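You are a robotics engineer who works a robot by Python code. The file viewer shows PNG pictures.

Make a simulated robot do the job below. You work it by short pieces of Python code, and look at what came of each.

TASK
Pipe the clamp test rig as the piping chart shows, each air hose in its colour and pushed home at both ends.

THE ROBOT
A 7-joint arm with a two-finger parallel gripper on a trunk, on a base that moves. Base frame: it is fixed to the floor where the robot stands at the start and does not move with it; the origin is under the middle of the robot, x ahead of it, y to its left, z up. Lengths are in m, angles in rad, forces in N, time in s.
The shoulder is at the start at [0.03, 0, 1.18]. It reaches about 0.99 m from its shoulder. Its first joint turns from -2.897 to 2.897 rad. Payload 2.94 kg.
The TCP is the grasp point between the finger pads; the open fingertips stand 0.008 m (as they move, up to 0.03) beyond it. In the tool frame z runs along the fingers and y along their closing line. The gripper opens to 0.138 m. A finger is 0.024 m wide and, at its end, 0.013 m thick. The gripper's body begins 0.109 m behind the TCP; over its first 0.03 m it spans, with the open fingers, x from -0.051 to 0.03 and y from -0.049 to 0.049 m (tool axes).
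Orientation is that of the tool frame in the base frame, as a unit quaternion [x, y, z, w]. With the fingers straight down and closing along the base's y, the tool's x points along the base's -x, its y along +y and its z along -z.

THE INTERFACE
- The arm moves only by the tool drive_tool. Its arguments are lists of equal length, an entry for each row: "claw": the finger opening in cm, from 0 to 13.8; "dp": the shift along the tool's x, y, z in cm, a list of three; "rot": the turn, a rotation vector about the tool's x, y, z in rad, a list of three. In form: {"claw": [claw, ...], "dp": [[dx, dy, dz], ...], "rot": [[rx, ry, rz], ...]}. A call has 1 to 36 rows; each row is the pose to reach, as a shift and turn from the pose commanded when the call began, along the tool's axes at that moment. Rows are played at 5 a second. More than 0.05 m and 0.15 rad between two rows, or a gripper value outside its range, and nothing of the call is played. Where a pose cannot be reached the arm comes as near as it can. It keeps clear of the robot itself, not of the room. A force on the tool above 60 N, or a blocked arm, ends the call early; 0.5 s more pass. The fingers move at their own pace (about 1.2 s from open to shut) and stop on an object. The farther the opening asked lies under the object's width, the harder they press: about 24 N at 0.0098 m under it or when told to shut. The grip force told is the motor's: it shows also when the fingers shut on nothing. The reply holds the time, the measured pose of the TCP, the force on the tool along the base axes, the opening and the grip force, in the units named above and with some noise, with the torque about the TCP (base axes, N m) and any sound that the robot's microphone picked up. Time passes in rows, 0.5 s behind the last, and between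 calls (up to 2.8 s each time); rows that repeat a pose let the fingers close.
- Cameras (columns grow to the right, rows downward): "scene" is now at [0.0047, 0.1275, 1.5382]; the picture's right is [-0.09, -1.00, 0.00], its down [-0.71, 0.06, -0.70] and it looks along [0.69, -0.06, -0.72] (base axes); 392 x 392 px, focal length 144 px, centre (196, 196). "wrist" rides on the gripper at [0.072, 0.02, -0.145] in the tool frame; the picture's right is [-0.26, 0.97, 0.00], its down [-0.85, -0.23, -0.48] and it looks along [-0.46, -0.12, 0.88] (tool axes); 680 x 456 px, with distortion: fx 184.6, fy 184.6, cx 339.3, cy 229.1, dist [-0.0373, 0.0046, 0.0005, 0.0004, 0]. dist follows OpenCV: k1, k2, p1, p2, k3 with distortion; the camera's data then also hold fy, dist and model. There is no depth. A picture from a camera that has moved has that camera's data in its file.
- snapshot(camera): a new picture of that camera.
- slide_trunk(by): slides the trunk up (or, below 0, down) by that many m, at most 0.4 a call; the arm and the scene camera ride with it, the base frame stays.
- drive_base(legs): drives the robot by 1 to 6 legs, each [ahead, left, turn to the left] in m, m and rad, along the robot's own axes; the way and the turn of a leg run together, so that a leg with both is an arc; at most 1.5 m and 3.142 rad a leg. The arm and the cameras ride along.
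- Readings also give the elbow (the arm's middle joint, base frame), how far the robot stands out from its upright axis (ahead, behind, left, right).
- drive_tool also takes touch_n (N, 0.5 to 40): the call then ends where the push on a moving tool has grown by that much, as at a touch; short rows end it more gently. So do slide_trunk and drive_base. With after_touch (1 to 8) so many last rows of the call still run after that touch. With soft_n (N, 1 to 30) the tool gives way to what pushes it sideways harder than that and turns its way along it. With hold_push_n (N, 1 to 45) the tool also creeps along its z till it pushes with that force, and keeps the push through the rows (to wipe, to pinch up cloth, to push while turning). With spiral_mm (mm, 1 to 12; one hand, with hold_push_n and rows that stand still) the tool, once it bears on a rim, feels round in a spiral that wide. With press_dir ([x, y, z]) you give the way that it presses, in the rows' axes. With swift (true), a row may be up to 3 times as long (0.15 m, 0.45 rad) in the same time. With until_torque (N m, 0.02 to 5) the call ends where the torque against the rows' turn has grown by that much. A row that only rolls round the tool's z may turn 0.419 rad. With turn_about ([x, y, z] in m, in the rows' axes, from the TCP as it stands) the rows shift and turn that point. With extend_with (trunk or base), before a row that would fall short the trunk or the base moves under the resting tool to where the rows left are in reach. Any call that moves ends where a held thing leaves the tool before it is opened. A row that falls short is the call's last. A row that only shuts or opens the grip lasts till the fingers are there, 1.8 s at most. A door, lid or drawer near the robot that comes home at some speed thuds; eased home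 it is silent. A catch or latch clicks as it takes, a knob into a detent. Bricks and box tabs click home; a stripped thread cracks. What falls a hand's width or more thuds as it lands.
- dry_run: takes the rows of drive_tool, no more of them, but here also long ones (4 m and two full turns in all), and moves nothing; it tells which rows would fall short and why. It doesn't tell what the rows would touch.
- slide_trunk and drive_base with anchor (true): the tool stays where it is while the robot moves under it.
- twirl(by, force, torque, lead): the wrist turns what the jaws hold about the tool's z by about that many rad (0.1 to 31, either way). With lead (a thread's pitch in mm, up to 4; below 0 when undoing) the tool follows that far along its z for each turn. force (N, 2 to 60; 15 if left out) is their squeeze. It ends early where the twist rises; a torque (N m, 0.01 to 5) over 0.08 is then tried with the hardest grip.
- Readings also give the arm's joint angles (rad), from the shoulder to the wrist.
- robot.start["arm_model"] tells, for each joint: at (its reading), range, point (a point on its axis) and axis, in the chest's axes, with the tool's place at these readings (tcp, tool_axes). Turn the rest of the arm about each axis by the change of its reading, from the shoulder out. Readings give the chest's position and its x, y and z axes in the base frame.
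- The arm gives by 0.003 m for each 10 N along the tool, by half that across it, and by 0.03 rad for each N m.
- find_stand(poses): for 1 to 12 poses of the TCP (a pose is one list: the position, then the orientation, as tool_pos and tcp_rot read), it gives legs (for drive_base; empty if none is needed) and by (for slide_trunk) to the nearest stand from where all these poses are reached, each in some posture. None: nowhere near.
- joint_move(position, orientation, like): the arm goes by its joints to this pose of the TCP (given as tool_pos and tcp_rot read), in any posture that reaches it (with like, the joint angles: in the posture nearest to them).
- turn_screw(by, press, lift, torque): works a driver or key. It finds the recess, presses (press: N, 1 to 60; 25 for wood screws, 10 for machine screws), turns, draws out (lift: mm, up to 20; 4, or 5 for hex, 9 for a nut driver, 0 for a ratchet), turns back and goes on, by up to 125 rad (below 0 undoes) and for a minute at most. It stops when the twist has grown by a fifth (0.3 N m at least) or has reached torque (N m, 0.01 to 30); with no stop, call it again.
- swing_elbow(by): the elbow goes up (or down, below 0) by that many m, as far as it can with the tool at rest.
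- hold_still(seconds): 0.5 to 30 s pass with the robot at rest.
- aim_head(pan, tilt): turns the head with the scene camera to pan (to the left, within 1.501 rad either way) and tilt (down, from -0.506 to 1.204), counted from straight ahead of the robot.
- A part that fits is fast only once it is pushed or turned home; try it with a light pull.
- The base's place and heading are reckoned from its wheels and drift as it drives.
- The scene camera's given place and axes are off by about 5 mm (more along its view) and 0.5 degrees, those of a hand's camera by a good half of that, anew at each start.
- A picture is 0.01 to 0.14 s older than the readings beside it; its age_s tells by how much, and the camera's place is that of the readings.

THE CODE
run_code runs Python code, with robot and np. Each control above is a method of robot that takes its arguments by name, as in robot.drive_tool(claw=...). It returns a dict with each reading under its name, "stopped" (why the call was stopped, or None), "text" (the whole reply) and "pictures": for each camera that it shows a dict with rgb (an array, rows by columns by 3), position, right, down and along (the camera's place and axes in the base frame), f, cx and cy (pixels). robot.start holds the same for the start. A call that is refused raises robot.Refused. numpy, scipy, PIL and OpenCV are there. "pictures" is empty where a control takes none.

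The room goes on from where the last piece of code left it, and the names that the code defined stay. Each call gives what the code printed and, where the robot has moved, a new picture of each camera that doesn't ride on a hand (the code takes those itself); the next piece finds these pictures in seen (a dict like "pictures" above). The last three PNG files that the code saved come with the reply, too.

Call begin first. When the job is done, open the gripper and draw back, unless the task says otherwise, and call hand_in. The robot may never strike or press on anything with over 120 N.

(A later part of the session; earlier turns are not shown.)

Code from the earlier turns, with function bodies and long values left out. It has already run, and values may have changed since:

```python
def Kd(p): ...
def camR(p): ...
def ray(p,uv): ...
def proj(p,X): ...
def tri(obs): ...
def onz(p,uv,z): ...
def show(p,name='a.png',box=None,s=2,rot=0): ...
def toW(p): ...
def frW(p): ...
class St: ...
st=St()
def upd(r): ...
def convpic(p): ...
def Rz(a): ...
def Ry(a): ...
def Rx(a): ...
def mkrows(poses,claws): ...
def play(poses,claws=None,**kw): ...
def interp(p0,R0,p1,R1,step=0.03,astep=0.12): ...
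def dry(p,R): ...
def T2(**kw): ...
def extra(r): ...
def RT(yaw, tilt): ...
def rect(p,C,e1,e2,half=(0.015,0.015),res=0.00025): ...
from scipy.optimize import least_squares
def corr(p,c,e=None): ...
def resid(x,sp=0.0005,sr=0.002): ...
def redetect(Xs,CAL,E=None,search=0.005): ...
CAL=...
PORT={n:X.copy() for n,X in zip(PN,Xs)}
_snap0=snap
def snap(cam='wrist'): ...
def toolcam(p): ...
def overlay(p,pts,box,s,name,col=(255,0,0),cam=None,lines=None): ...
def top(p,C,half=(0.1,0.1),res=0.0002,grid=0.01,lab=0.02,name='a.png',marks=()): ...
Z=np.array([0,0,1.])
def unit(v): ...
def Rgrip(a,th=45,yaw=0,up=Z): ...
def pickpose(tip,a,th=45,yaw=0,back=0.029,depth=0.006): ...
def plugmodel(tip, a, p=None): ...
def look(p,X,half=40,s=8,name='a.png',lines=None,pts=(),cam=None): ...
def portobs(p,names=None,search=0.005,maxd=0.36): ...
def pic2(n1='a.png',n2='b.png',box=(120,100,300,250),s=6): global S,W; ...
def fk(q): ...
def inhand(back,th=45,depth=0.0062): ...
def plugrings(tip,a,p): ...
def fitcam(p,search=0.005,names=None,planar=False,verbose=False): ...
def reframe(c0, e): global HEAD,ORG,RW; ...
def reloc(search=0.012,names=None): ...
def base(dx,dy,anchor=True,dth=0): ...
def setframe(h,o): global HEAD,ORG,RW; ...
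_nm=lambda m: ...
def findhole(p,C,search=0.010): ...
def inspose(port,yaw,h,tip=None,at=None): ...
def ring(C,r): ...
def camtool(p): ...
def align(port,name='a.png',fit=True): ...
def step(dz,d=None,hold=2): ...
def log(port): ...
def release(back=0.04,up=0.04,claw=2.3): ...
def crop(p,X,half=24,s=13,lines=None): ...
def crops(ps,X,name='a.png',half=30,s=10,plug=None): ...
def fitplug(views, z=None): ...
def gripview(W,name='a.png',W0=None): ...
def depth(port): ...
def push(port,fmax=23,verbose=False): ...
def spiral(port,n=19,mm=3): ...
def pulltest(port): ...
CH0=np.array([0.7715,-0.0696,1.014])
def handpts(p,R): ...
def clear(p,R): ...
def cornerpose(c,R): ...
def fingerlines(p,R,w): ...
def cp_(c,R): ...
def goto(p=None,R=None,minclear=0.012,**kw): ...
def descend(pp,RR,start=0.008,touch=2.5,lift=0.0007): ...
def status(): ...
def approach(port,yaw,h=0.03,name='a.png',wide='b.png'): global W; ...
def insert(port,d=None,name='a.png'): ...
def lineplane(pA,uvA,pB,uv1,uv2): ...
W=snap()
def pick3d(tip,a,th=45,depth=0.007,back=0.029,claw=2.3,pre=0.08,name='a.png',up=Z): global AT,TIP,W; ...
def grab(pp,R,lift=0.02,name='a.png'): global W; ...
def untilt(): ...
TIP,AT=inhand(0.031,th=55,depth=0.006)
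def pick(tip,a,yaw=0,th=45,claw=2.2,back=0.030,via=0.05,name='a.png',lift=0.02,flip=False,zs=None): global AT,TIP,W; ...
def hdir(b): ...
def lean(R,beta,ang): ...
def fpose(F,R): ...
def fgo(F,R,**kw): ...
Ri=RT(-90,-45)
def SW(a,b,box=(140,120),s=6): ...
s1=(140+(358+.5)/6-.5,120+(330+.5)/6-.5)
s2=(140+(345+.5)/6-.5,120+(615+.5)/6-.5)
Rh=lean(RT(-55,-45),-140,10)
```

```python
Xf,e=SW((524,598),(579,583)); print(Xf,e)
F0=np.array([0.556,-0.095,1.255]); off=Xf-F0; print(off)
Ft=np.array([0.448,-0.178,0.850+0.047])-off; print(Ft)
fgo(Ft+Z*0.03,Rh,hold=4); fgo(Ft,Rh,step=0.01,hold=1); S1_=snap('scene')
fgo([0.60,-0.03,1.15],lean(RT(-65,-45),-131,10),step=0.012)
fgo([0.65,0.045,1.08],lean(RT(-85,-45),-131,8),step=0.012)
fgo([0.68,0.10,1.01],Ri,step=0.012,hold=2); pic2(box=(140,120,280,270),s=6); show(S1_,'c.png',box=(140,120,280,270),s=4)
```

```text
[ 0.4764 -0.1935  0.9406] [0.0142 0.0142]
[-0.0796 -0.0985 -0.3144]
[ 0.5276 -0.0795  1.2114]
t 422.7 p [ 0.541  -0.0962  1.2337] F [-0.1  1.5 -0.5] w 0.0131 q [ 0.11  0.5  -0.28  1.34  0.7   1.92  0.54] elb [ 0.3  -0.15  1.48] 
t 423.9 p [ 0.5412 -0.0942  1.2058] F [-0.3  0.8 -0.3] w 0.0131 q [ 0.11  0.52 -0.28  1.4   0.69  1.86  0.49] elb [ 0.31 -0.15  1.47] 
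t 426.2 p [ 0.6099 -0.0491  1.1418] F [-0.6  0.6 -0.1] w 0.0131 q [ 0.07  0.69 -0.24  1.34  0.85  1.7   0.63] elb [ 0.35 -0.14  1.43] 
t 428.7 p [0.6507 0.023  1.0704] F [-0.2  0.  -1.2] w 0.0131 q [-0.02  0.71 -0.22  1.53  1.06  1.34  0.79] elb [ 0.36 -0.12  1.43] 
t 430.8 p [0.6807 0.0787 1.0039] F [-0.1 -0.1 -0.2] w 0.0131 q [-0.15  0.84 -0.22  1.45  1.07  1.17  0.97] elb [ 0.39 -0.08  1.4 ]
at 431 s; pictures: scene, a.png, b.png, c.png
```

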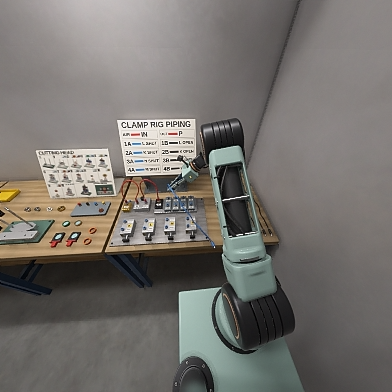

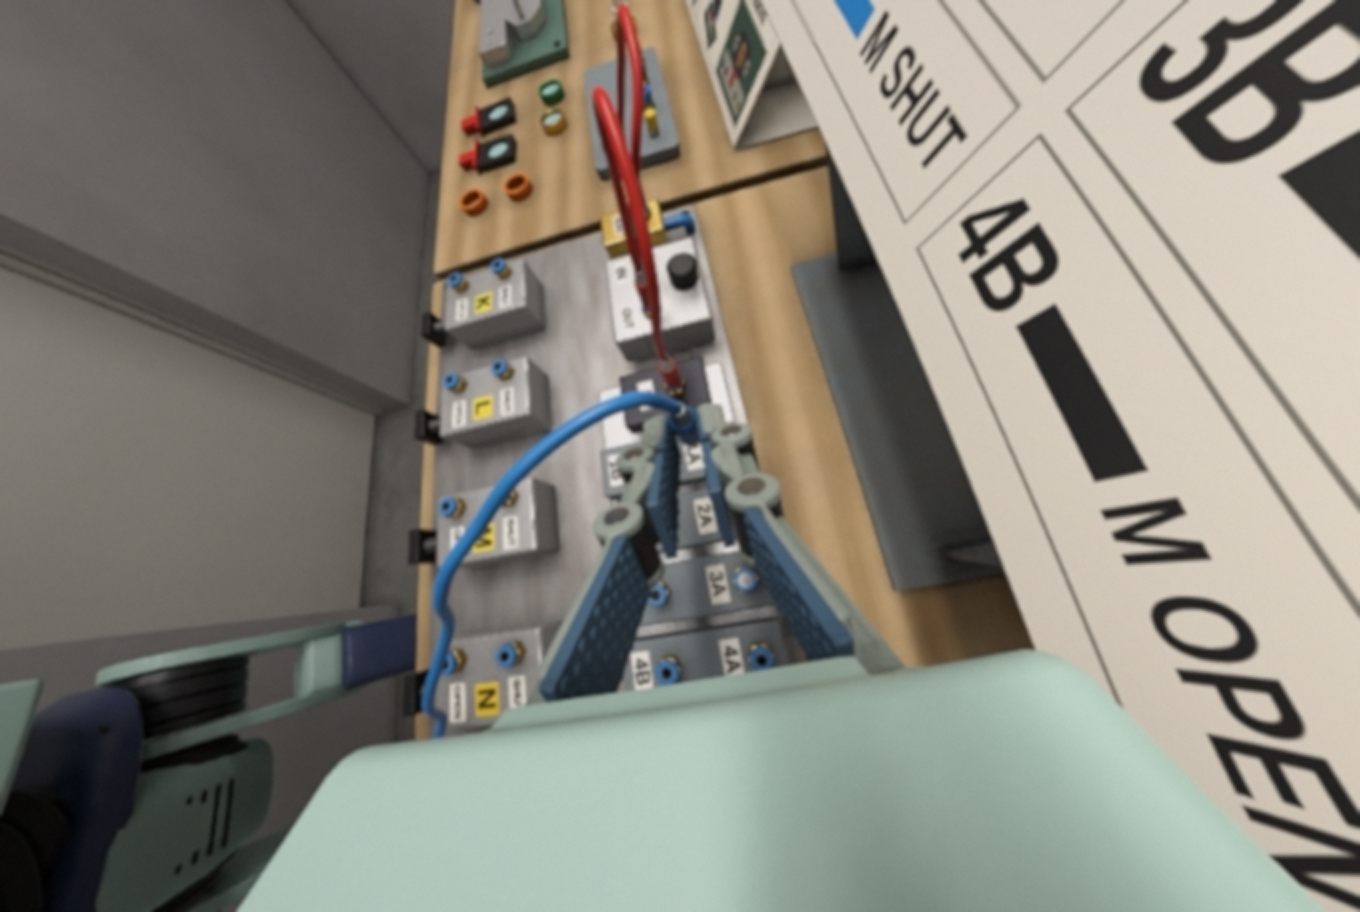

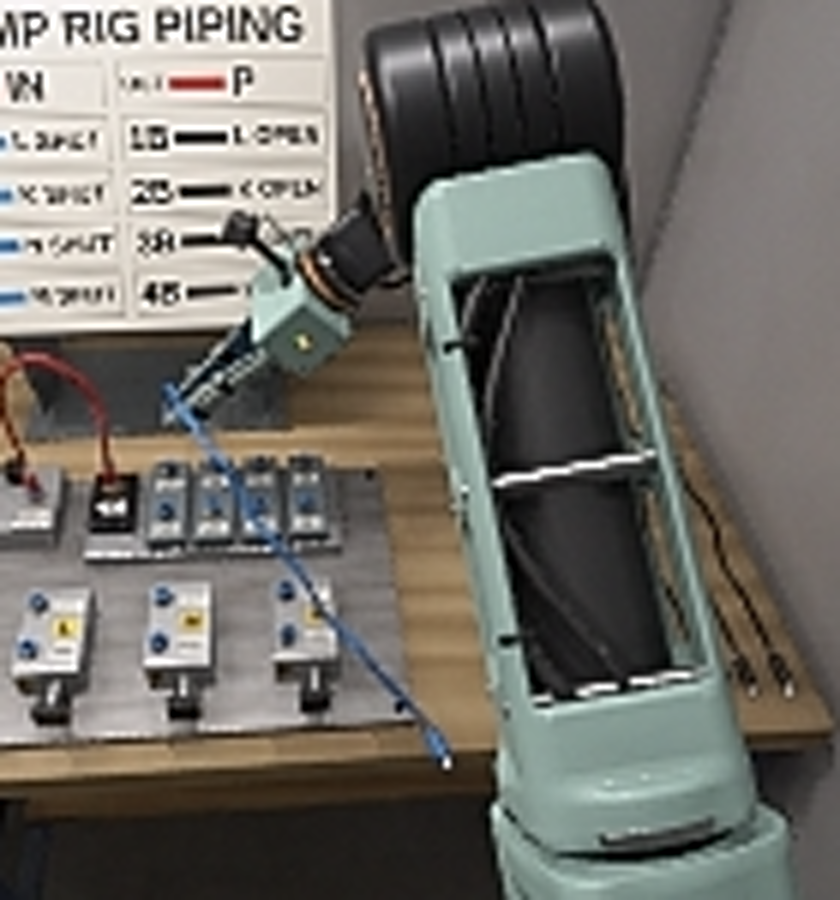

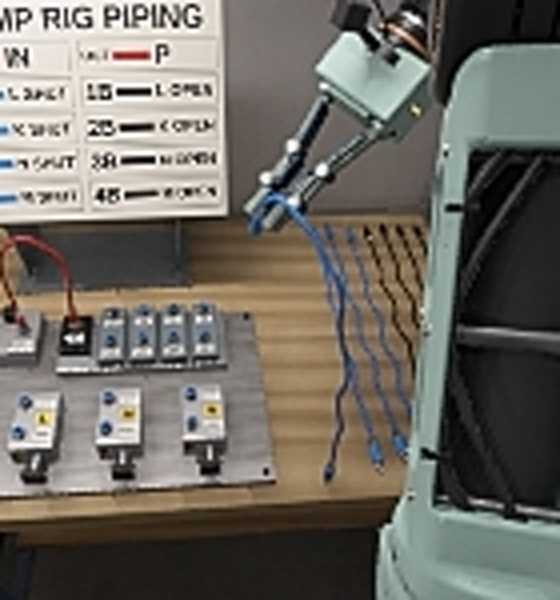

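```python
def SZ(p,a,z,box=(140,120),s=6): return onz(p,(box[0]+(a[0]+.5)/s-.5,box[1]+(a[1]+.5)/s-.5),z)
for z in (0.86,0.875,0.9): print(SZ(S1_,(329,472),z,s=4))
print('now',SZ(S,(437,745),0.857),SZ(S,(447,763),0.857))
print('check screw',SZ(S,(400,706),0.862),'blue2 tip',SZ(S1_,(380,470),0.857,s=4))
```

```text
[ 0.4234 -0.1525  0.86  ]
[ 0.4157 -0.1489  0.875 ]
[ 0.4028 -0.1429  0.9   ]
now [ 0.3964 -0.0995  0.857 ] [ 0.3803 -0.105   0.857 ]
check screw [ 0.4313 -0.0731  0.862 ] blue2 tip [ 0.4221 -0.2191  0.857 ]
at 431 s; pictures: none, as the robot has not moved
```

```python
known=[(PORT['NO'],(288,634)),(PORT['NS'],(288,591)),(PORT['MO'],(159,641)),(PORT['MS'],(163,596)),(PORT['LO'],(28,649)),(PORT['LS'],(38,603)),(PORT['B1'],(166,511)),(PORT['B4'],(304,505)),(PORT['A4'],(305,463)),([0.425,-0.086,0.862],(400,706)),([0.7015,-0.0945,0.862],(370,473)),([0.378,-0.462,0.85],(835,730)),(CH0,(343,323))]
Xk=np.array([k[0] for k in known]); Uk=np.array([(140+(k[1][0]+.5)/6-.5,120+(k[1][1]+.5)/6-.5) for k in known])
s_=least_squares(lambda c:np.concatenate([((proj(corr(S,c),Xk)-Uk)/0.4).ravel(),c[:3]/0.006,c[3:]/0.012]),np.zeros(6),loss='soft_l1',x_scale=0.001)
SCAL=s_.x; print(SCAL,(s_.fun[:-6]*0.4).round(1))
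def snap(cam='wrist'):
    p=_snap0(cam); return corr(p,CAL) if cam=='wrist' else corr(p,SCAL)
q,d=approach('A1',-90,h=0.025)
```

```text
[ 0.0024 -0.0038 -0.0156  0.0008  0.0147  0.0046] [ 0.1  0.  -0.1 -0.2 -0.   0.  -0.   0.1 -0.1 -0.1 -0.2 -0.   0.1 -0.3  0.7 -0.4  0.1 -0.4  0.   0.8 -0.   0.7  0.1 -0.1 -0.2  0.6]
t 434.6 p [0.6909 0.093  0.9748] F [-0.9  0.1 -0.6] w 0.0131 q [-0.17  0.92 -0.22  1.39  1.1   1.16  0.96] elb [ 0.41 -0.07  1.37] 
t 436.9 p [0.6922 0.0923 0.9552] F [-0.3  0.8  0. ] w 0.0131 q [-0.16  0.95 -0.21  1.38  1.12  1.14  0.94] elb [ 0.41 -0.07  1.36] 
fitcam 6 [-0.2 -2.1 -0.3 -0.6  0.4 -0.4] rms 0.14
tip-port: cam [0.  0.8 2. ]  read [0.8 2.  3.2]  cmd [0. 0. 5.] axis [ 0.0036 -0.0022 -1.    ]
at 437 s; pictures: scene, b.png, a.png
```

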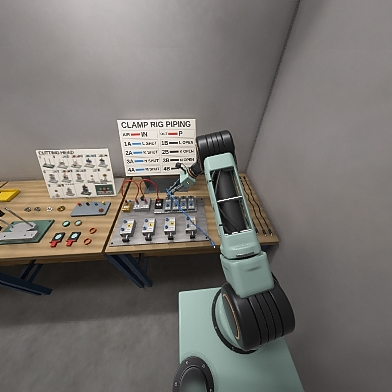

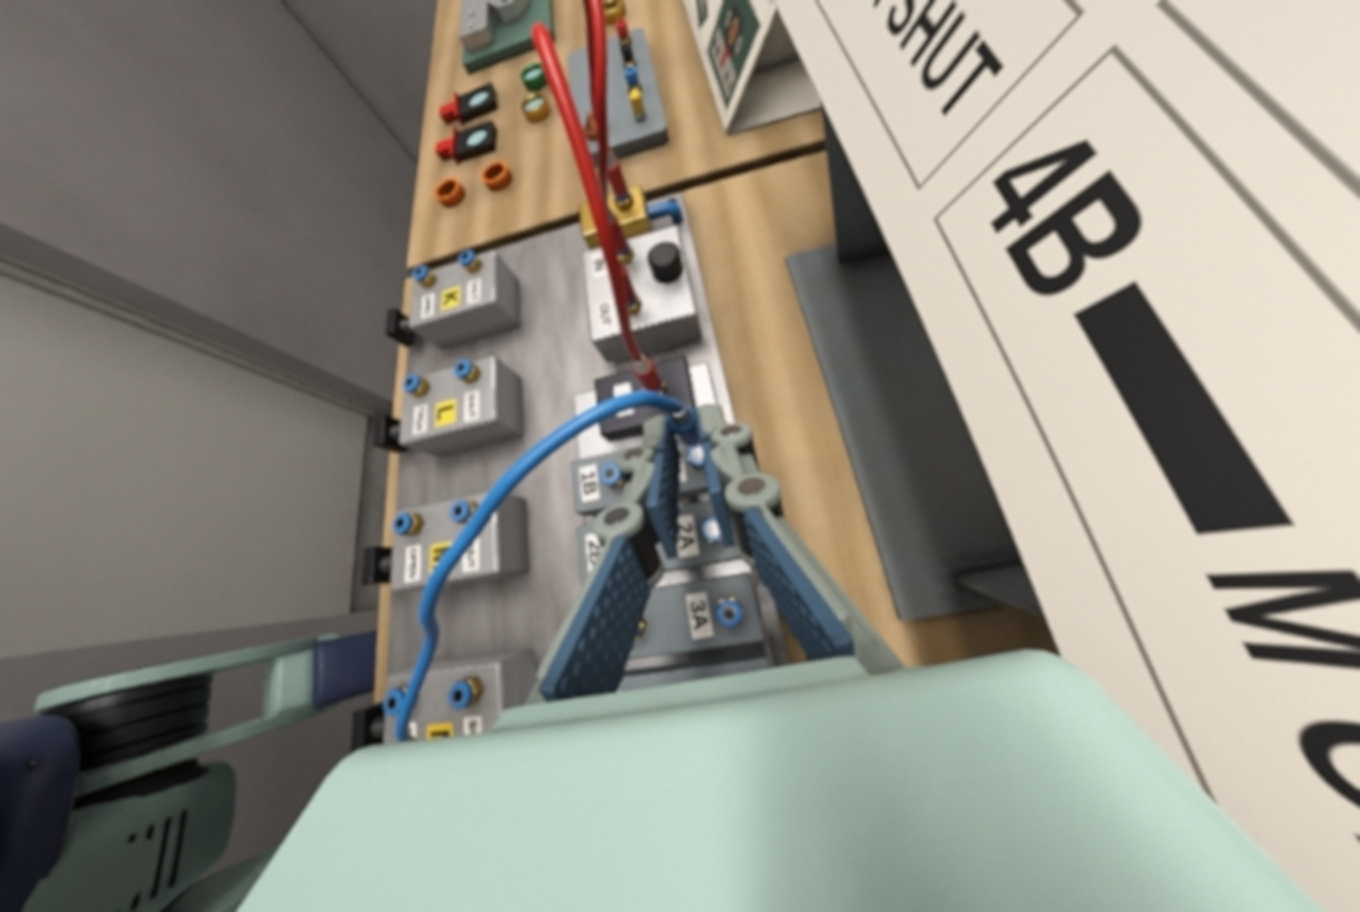

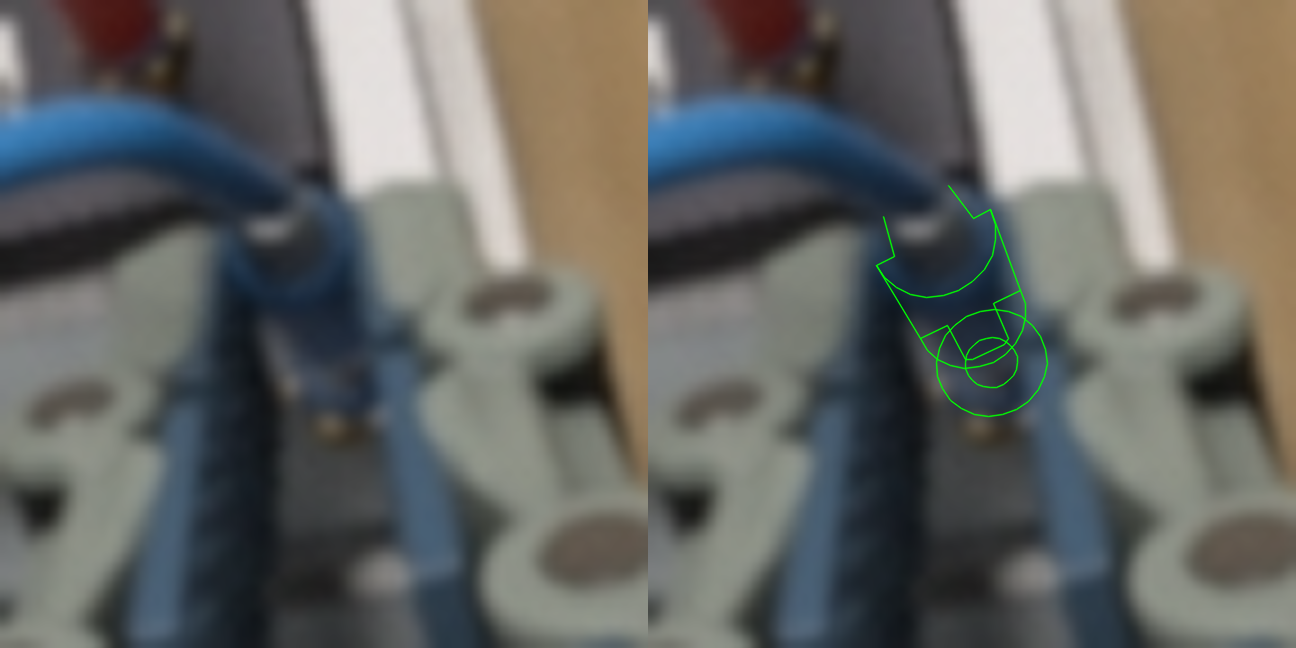

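```python
def insert(port,d,name='a.png'):
    # re-sync the pose estimate to the camera's, then centre
    rd=st.p+st.R@TIP-PORT[port]; est=0.75*np.array(d)+0.25*rd
    st.cp=PORT[port]+est-st.cR@TIP
    h=unit([st.cR[0,2],st.cR[1,2],0]); l=np.cross(Z,h); base_=PORT[port]-st.cR@TIP
    res='rim'
    for oh,ol in [(0,0),(1.3,0),(-1.3,0),(0.6,1.2),(0.6,-1.2),(2.5,0),(-2.5,0)]:
        p=base_+(h*oh+l*ol)/1000
        if depth(port)<1: step(0,d=[0,0,base_[2]+0.002-st.cp[2]],hold=1)
        step(0,d=p+Z*0.002-st.cp,hold=1); print('try',oh,ol)
        res=push(port)
        if res!='rim': break
    if res=='rim': step(0,d=[0,0,base_[2]+0.003-st.cp[2]])
    align(port,name); print('RESULT',port,res); return res=='ok'
ok=insert('A1',d)
```

```text
try 0 0
1:0 -1:2 -2:2 -4:3 -5:5 -7:4 -8:6 -10:8 -11:10 -13:11 -14:13 -16:15 -17:12['heard: snap']
 cmd [  0.    0.  -17.5] read [ 0.4  1.9 -9.7] F [-0.4  0.5 11.9] T [ 0.27 -0.01 -0.01] w 0.0131 ['heard: snap']
 cmd [  0.    0.  -18.5] read [ 0.5  1.8 -9.9] F [-0.3 -0.3 12.9] T [0.32 0.05 0.  ] w 0.0131 []
 cmd [ 0.   0.  -8.2] read [ -0.3   0.4 -11.2] F [-0.5 -0.8 -9.7] T [-0.29  0.08  0.02] w 0.0131 []
 cmd [  0.    0.  -10.2] read [ -0.1   0.4 -11.3] F [-2.  -2.  -8.9] T [-0.23  0.08  0.07] w 0.0131 []
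NOT HELD
fitcam 7 [ 0.7 -1.1 -2.7 -1.1 -0.3  0.8] rms 0.13
tip-port: cam [ -0.5  -0.2 -12.9]  read [ -0.1   0.4 -11.3]  cmd [  0.    0.  -10.2] axis [-0.0032 -0.0106 -0.9999]
RESULT A1 loose
at 451 s; pictures: scene, a.png
```

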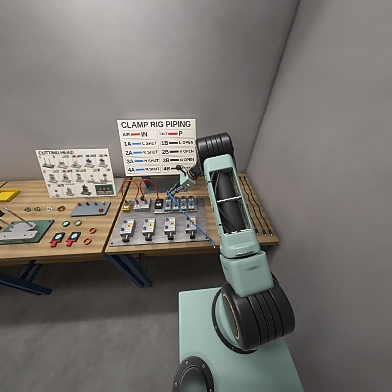

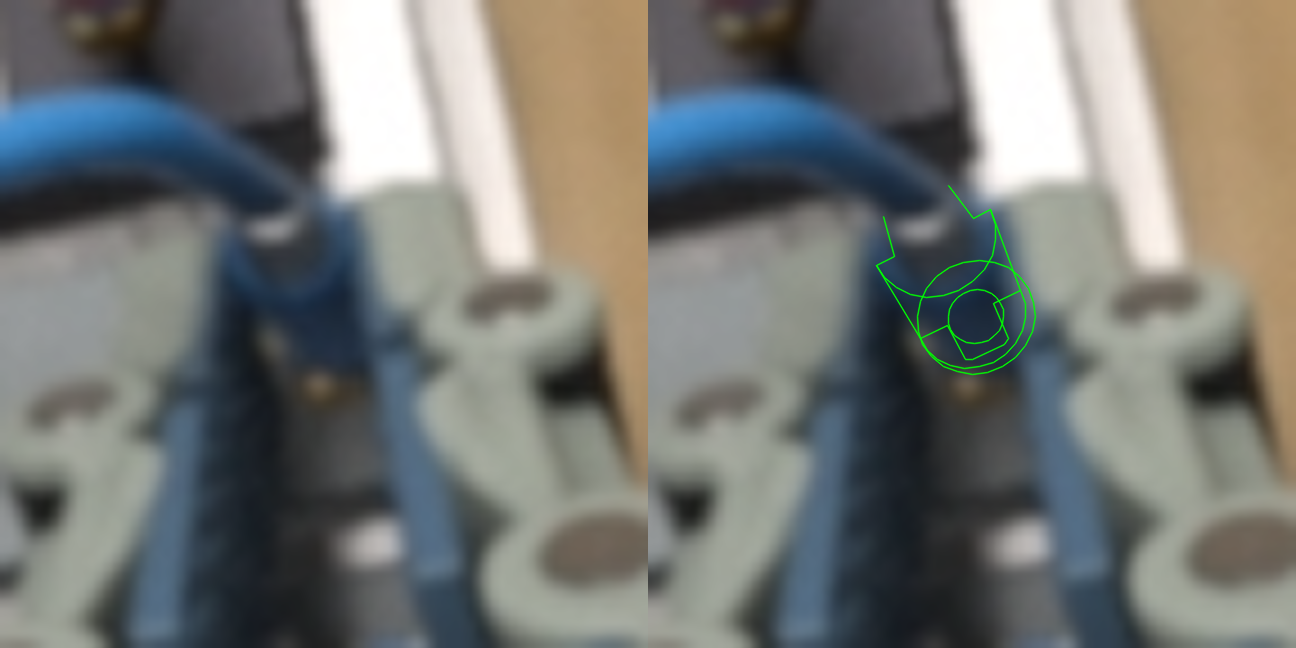

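```python
def neutral():
    for i in range(5):
        if abs(st.mf[2])<1.8: break
        step(float(np.clip(st.mf[2]*0.0004,-0.003,0.005)))
def push(port,fmax=24,verbose=False):
    hist=[]; snapd=False
    for i in range(26):
        step(-0.0015); dd=depth(port); ex=extra(st.r)
        hist.append('%.0f:%.0f'%(dd,st.mf[2])+(str(ex) if ex else ''))
        if any('snap' in e or 'click' in e for e in ex): snapd=True; break
        if st.r['stopped']: break
        if dd>-9 and st.mf[2]>4.5+0.6*max(-dd,0):
            print(' '.join(hist)); log(port); print('RIM?'); return 'rim'
        if st.mf[2]>fmax or dd<-30: break
    print(' '.join(hist)); log(port)
    if not snapd: print('NO SNAP'); return 'nosnap'
    step(-0.0015); z0=st.p[2]; neutral()
    for i in range(8):
        if st.mf[2]<-4.5: break
        step(0.0012)
    log(port); held=st.mf[2]<-4.5 and st.p[2]-z0<0.003
    neutral(); print('HELD' if held else 'NOT HELD'); return 'ok' if held else 'loose'
neutral(); log('A1'); release(0.07,0.06)
goto([0.60,-0.06,1.06],RT(-45,-15)); 
goto([0.50,-0.10,1.0],RT(0,0),hold=3); status(); A=fitcam(snap(),verbose=True)[0]; show(A,'a.png')
```

```text
cmd [  0.    0.  -14.5] read [ -0.2   0.7 -11.2] F [-2.7 -2.4 -1.2] T [-0.14  0.1   0.11] w 0.0131 []
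t 455.7 p [0.6905 0.0208 1.0036] F [-0.8  0.1 -0.1] w 0.0228 q [-0.06  0.88 -0.24  1.37  1.03  1.27  0.95] elb [ 0.4  -0.11  1.38] 
t 459.8 p [ 0.5003 -0.0984  1.0006] F [0.2 0.3 0.2] w 0.0228 q [-0.33  0.32 -0.31  2.11  0.14  0.74 -0.08] elb [ 0.24 -0.08  1.51] 
fitcam 6 [-0.9 -0.4 -0.3 -0.2  1.8 -0.3] rms 0.11
at 460 s; pictures: scene, a.png
```

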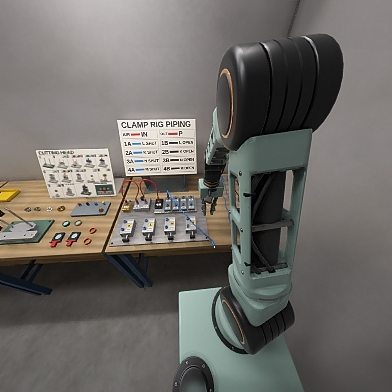

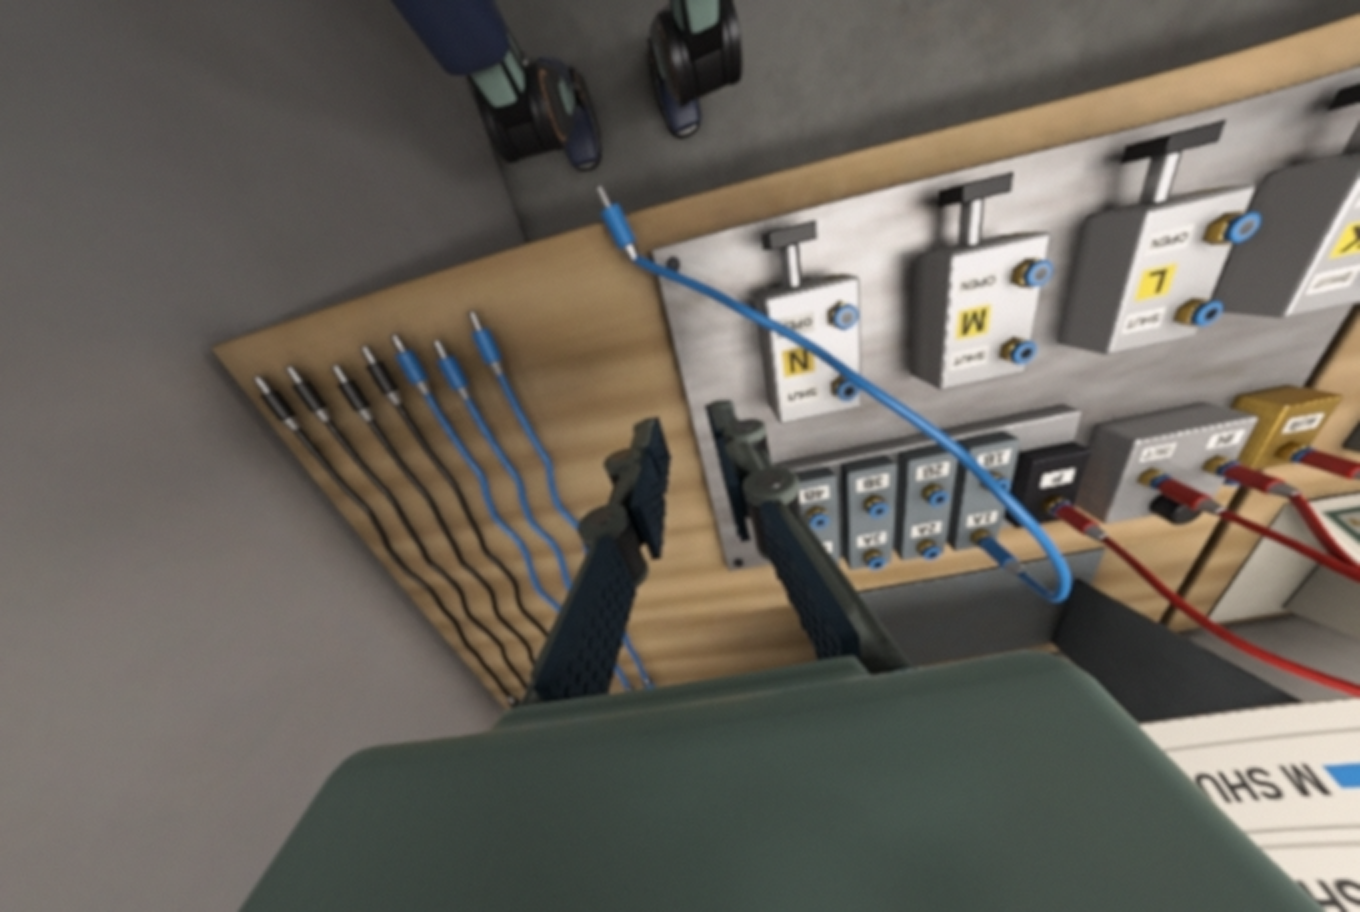

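```python
goto([0.47,-0.16,0.95],RT(50,0),hold=3); status(); A=fitcam(snap(),verbose=True)[0]
goto([0.47,-0.09,0.97],RT(-45,0),hold=3); status(); B2=fitcam(snap(),verbose=True)[0]
crops([A,B2],[0.392,-0.118,0.8565])
```

```text
t 462.1 p [ 0.4687 -0.1587  0.9513] F [1.  0.1 0.4] w 0.0228 q [-0.    0.36 -0.13  2.23  0.08  0.56 -1.05] elb [ 0.26 -0.12  1.5 ] 
fitcam 2 [-0.3  2.3 -0.8  0.3  1.1  1.1] rms 0.09
t 465.6 p [ 0.4703 -0.0883  0.9703] F [-0.3  0.5 -1.3] w 0.0228 q [-0.53  0.35 -0.51  2.22  0.28  0.64  0.62] elb [ 0.24 -0.06  1.51] 
fitcam 9 [ 0.4 -0.2  0.1  1.   0.6 -1.5] rms 0.44
at 466 s; pictures: scene, a.png
```

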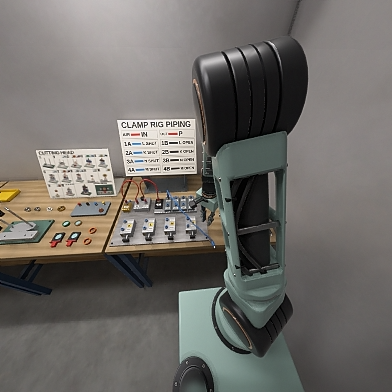

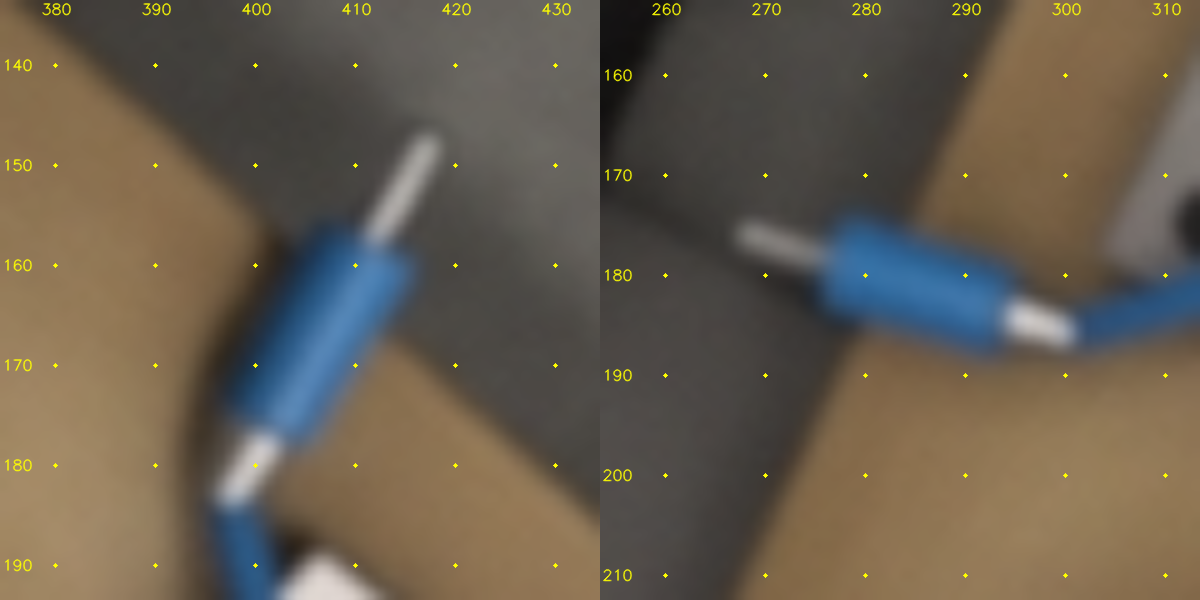

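```python
tip,a=fitplug([(A,(417.5,146.8),(397,183.8)),(B2,(267,175.8),(301,186))])
crops([A,B2],tip-a*0.024,plug=(tip,a))
for pp_,uv in((A,(405.5,167.3)),(B2,(285.5,181))): print(onz(pp_,uv,0.856))
print(onz(A,(406.5,189),0.86),onz(B2,(304,178),0.86))
```

```text
tri [ 0.3685 -0.1201  0.8563] [ 0.415  -0.1101  0.8571] 0.0475 0.0008 0.0007
tip [ 0.3685 -0.1201  0.8563] a [-0.9776 -0.2097 -0.0163] pitch 0.9 yaw -167.9
[ 0.3945 -0.1153  0.856 ]
[ 0.3926 -0.1145  0.856 ]
[ 0.4135 -0.0968  0.86  ] [ 0.4135 -0.0971  0.86  ]
at 466 s; pictures: a.png
```

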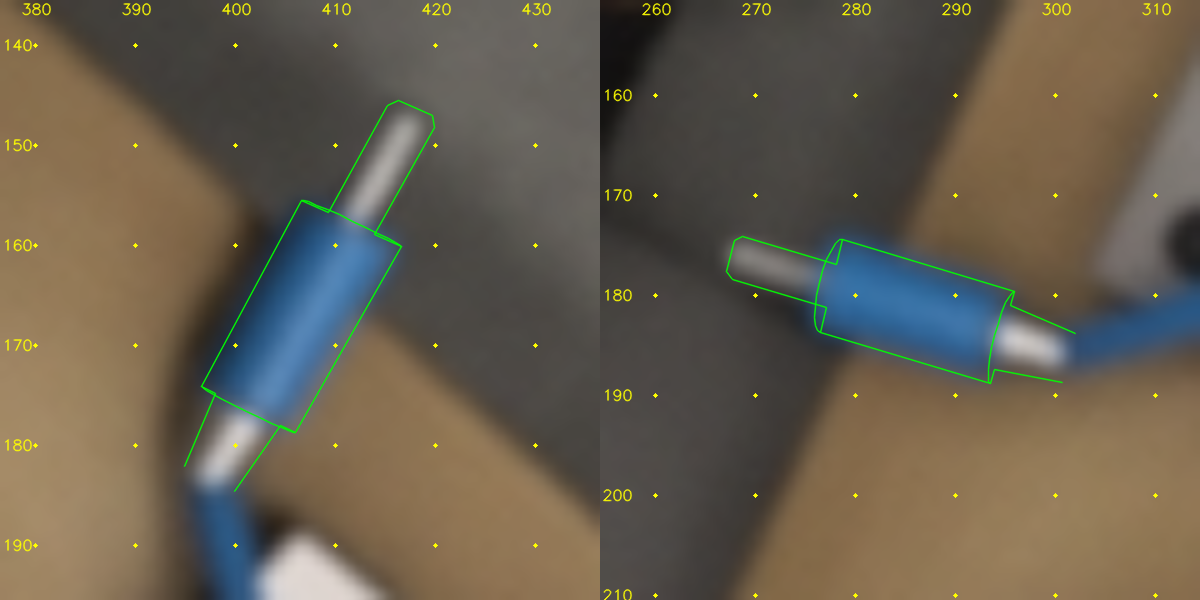

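```python
tip[2]=0.856; a=unit([a[0],a[1],0])
if pick(tip,a,name='c.png'):
    fgo([0.43,-0.06,0.99],RT(5,-20))
    fgo([0.45,0.12,1.04],RT(0,20))
    fgo([0.50,0.30,1.04],RT(-5,45),hold=4); pic2(box=(90,120,230,270))
```

```text
pick [ 0.4101 -0.1112  0.879 ] {'chart': np.float64(0.117), 'wall': np.float64(0.326), 'reach': np.float64(0.511)}
  >> ["stopped in row 9: the force on the tool changed by as much as was asked; the commanded pose now lies on the row's line, as far along as the tool got"]
touch dz -0.0006
t 474.3 p [ 0.4089 -0.1094  0.8991] F [-0.2  0.  -0.5] w 0.0129 q [-0.28  0.9  -0.24  1.75  0.08  1.29 -0.21] elb [ 0.39 -0.04  1.38] 
t 476.1 p [ 0.4141 -0.0597  1.0096] F [ 0.1  0.  -0.2] w 0.0129 q [-0.39  0.36 -0.27  2.07  0.12  1.08 -0.04] elb [ 0.25 -0.07  1.5 ] 
t 478.8 p [0.4274 0.1212 1.0462] F [ 0.6  0.1 -0.5] w 0.0129 q [-0.92  0.1  -0.13  2.29 -0.46  0.55  1.17] elb [ 0.15 -0.07  1.53] 
t 481.8 p [0.4775 0.3047 1.0344] F [-1.8  0.3 -0.3] w 0.0129 q [-1.36  0.57 -0.24  1.86 -1.01  0.75  2.05] elb [0.15 0.1  1.46]
at 482 s; pictures: scene, c.png, a.png, b.png
```

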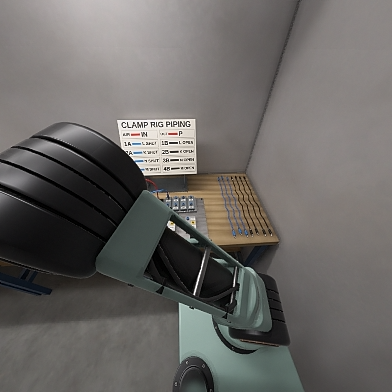

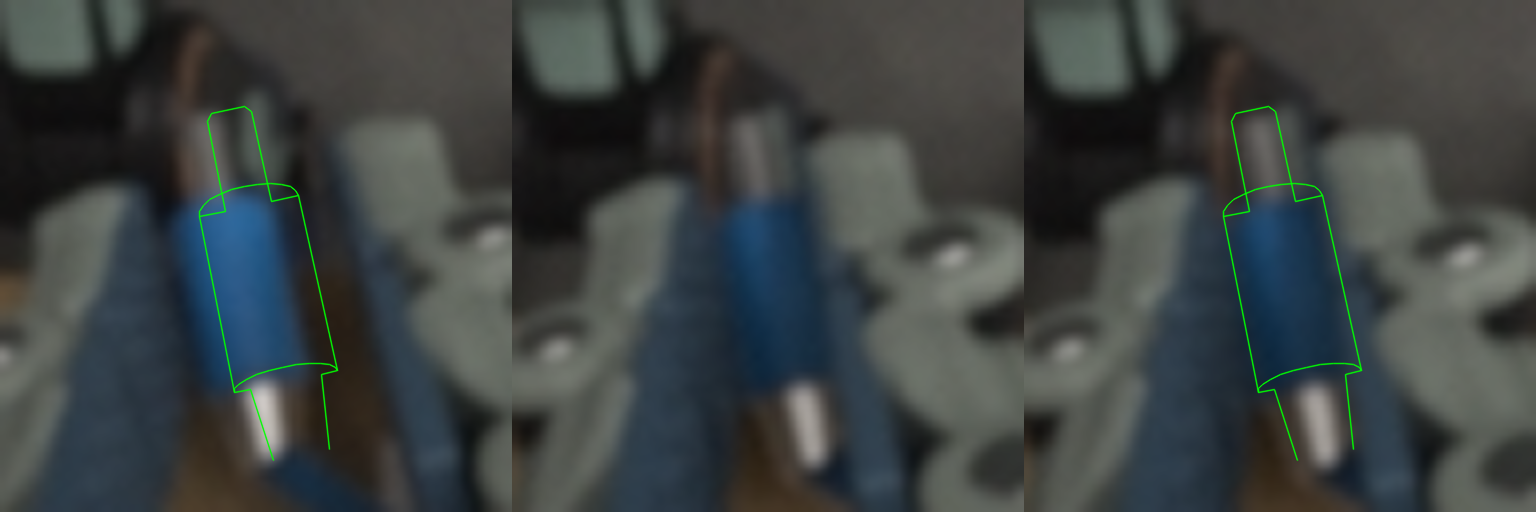

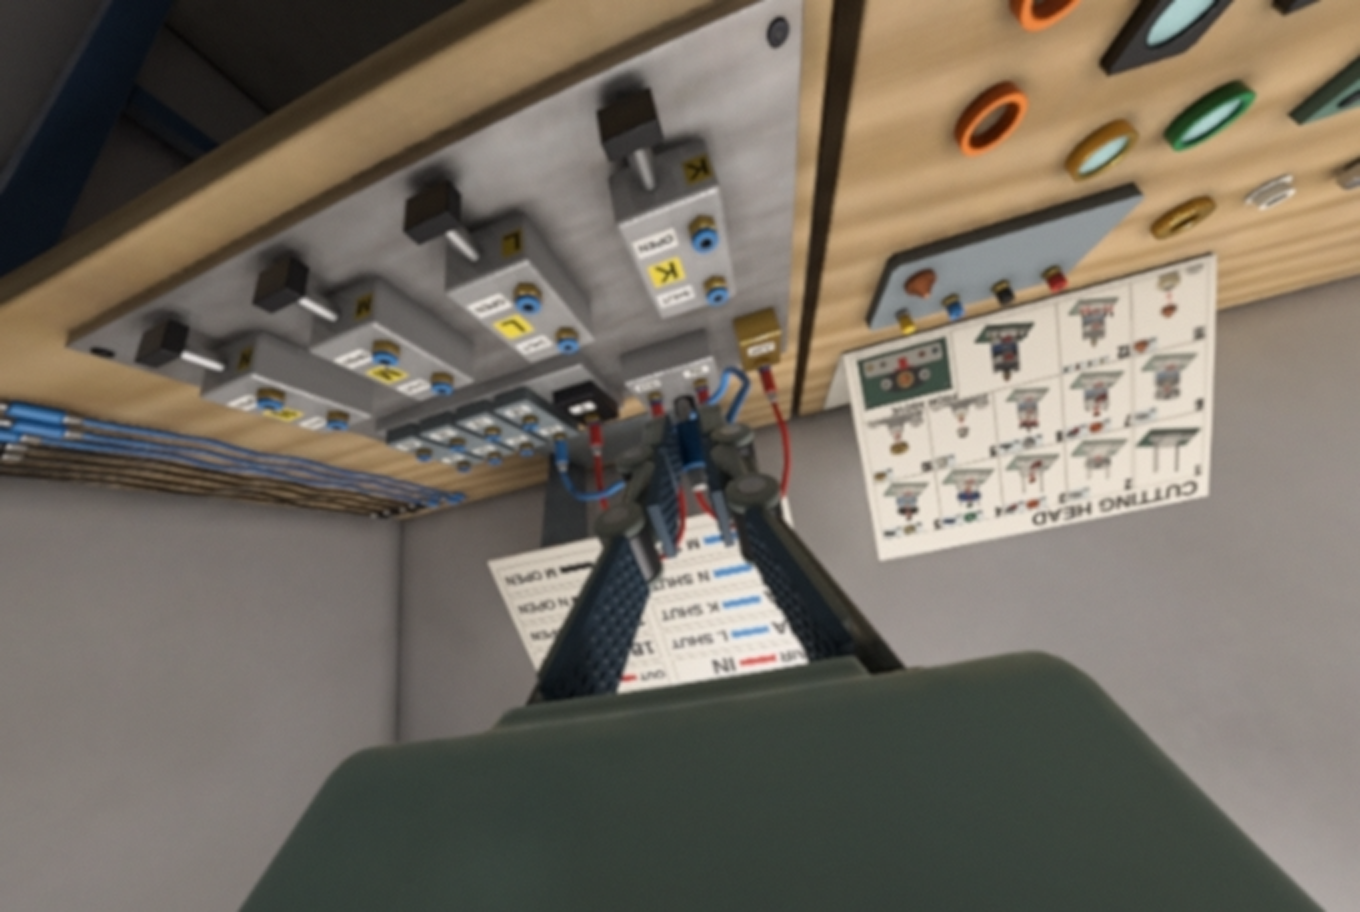

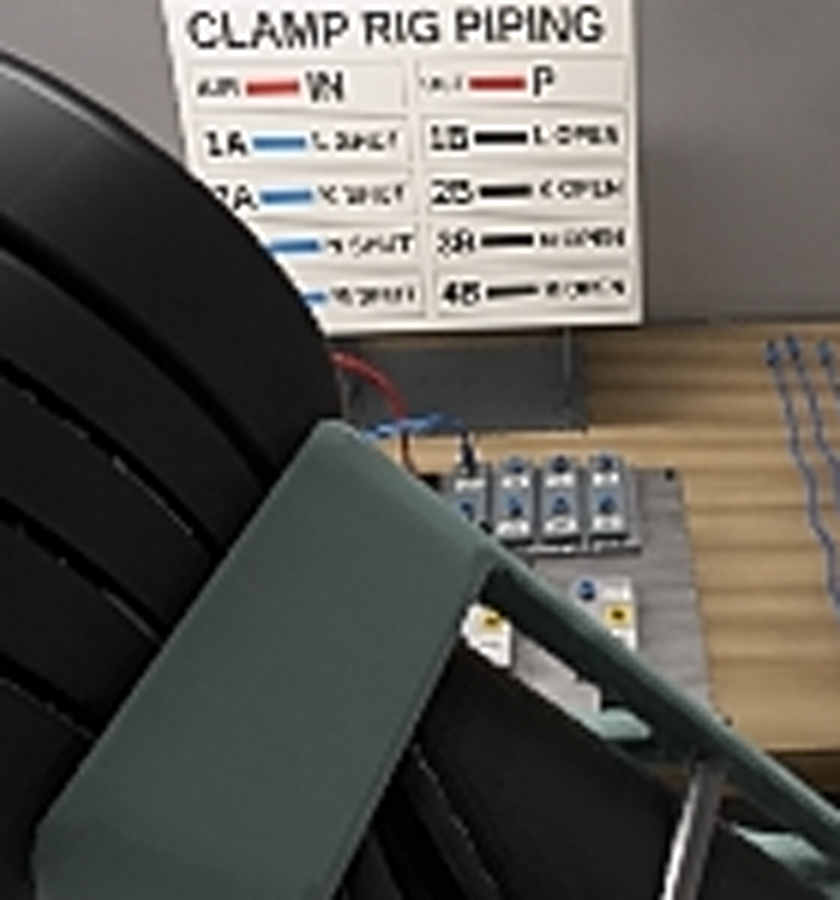

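```python
TIP,AT=inhand(0.0287,depth=0.0061)
fgo([0.53,0.26,1.02],RT(0,45))
q,d=approach('LS',5)
```

```text
t 482.8 p [0.5077 0.2618 1.0141] F [-0.7 -0.9 -0.3] w 0.0129 q [-1.34  0.54 -0.34  2.01 -1.23  0.53  2.15] elb [0.16 0.09 1.47] 
t 483.9 p [0.5074 0.2235 0.9848] F [-0.9 -0.3 -0.3] w 0.0129 q [-1.4   0.56 -0.48  2.18 -1.65  0.37  2.53] elb [0.15 0.09 1.47] 
t 485.2 p [0.508  0.2231 0.9599] F [-0.   0.5 -0.3] w 0.0129 q [-1.38  0.62 -0.46  2.17 -1.78  0.38  2.68] elb [0.16 0.11 1.45] 
fitcam 5 [-0.2 -0.   1.   0.  -1.1  0.7] rms 0.19
tip-port: cam [0.4 1.1 6. ]  read [0.2 0.9 5. ]  cmd [0. 0. 5.] axis [-0.0002 -0.002  -1.    ]
at 485 s; pictures: scene, b.png, a.png
```

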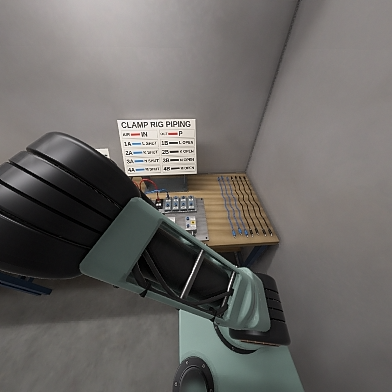

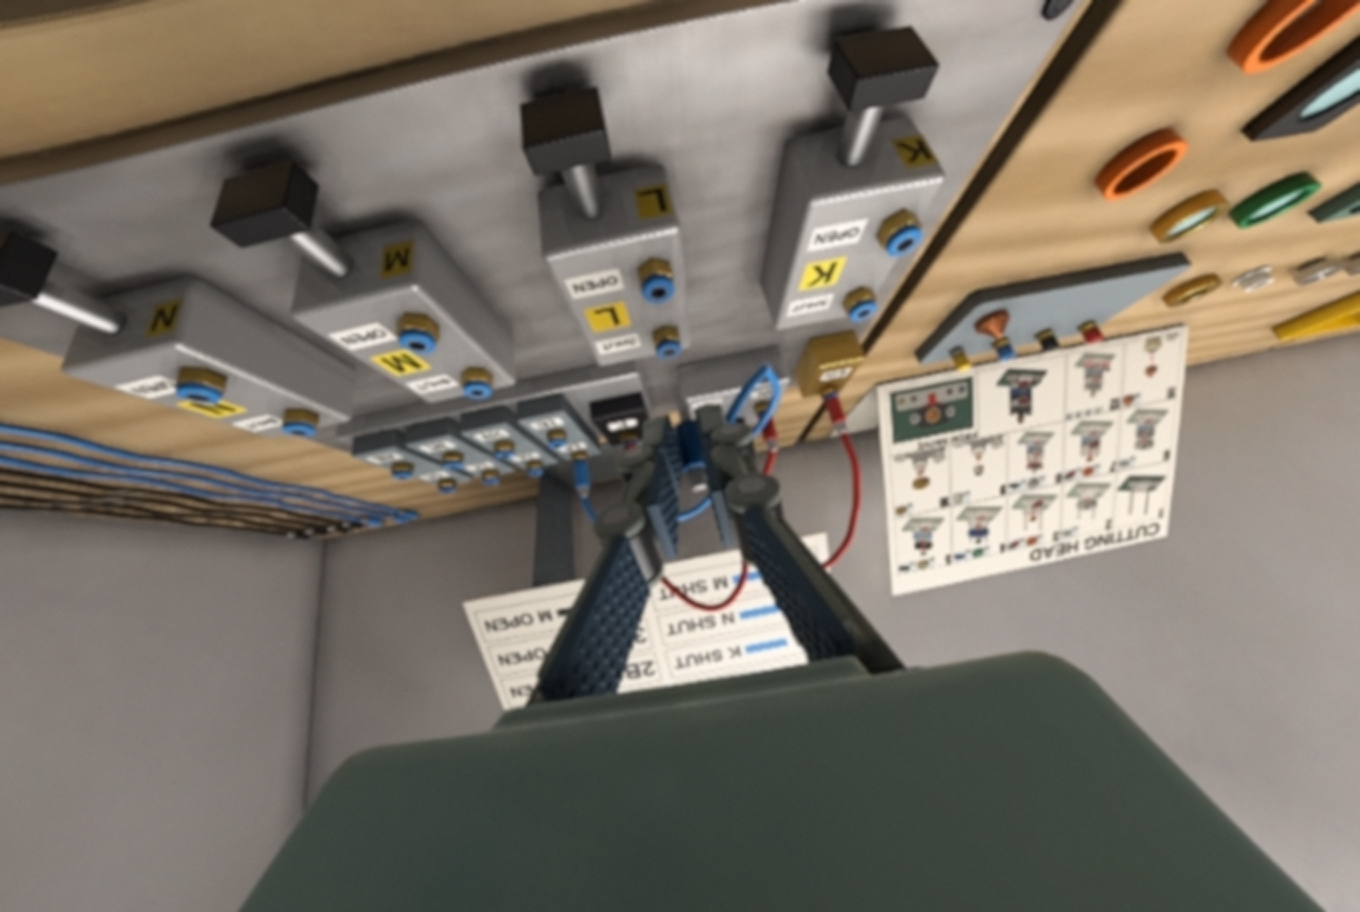

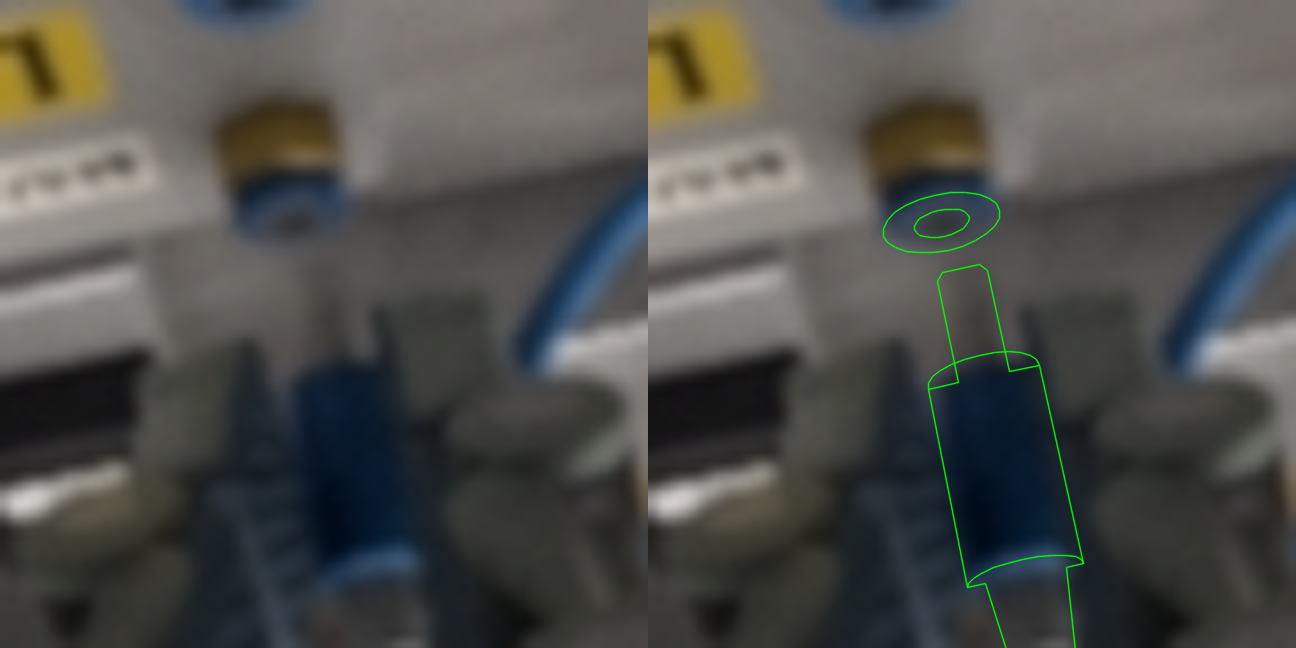

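```python
if insert('LS',d):
    release(0.06,0.06)
    goto([0.50,0.15,1.06],RT(0,10),hold=3); status(); A=fitcam(snap(),verbose=True)[0]; show(A,'b.png')
```

```text
try 0 0
1:-0 -1:-1 -2:0 -4:2 -5:3 -7:4 -8:4 -10:5 -11:8 -13:9 -14:11 -16:13 -17:15 -19:12['heard: snap']
 cmd [  0.   0. -19.] read [  0.1  -0.4 -14.8] F [-1.4 -2.4 11.7] T [-0.05 -0.24 -0.06] w 0.0129 ['heard: snap']
 cmd [  0.    0.  -10.7] read [  1.1   1.  -13.9] F [ 0.3 -0.5 -6.5] T [-0.03  0.13 -0.06] w 0.0129 []
HELD
fitcam 2 [ 0.1  0.4 -0.8 -1.6 -0.2  1.8] rms 0.13
tip-port: cam [  0.1   0.2 -15.6]  read [  1.1   0.9 -14. ]  cmd [  0.    0.  -15.5] axis [ 0.0013 -0.0037 -1.    ]
RESULT LS ok
t 504.6 p [0.4482 0.2167 1.0035] F [0.1 0.3 0.6] w 0.0228 q [-1.5   0.43 -0.43  2.29 -1.53  0.49  2.48] elb [0.13 0.06 1.49] 
t 506.5 p [0.4996 0.1508 1.0579] F [-0.3 -0.5  0.2] w 0.0228 q [-0.66  0.31 -0.01  1.9  -0.15  0.8   0.75] elb [ 0.21 -0.03  1.51] 
fitcam 5 [-0.1  1.3  0.   0.6 -0.   0.8] rms 0.1
at 507 s; pictures: scene, a.png, b.png
```

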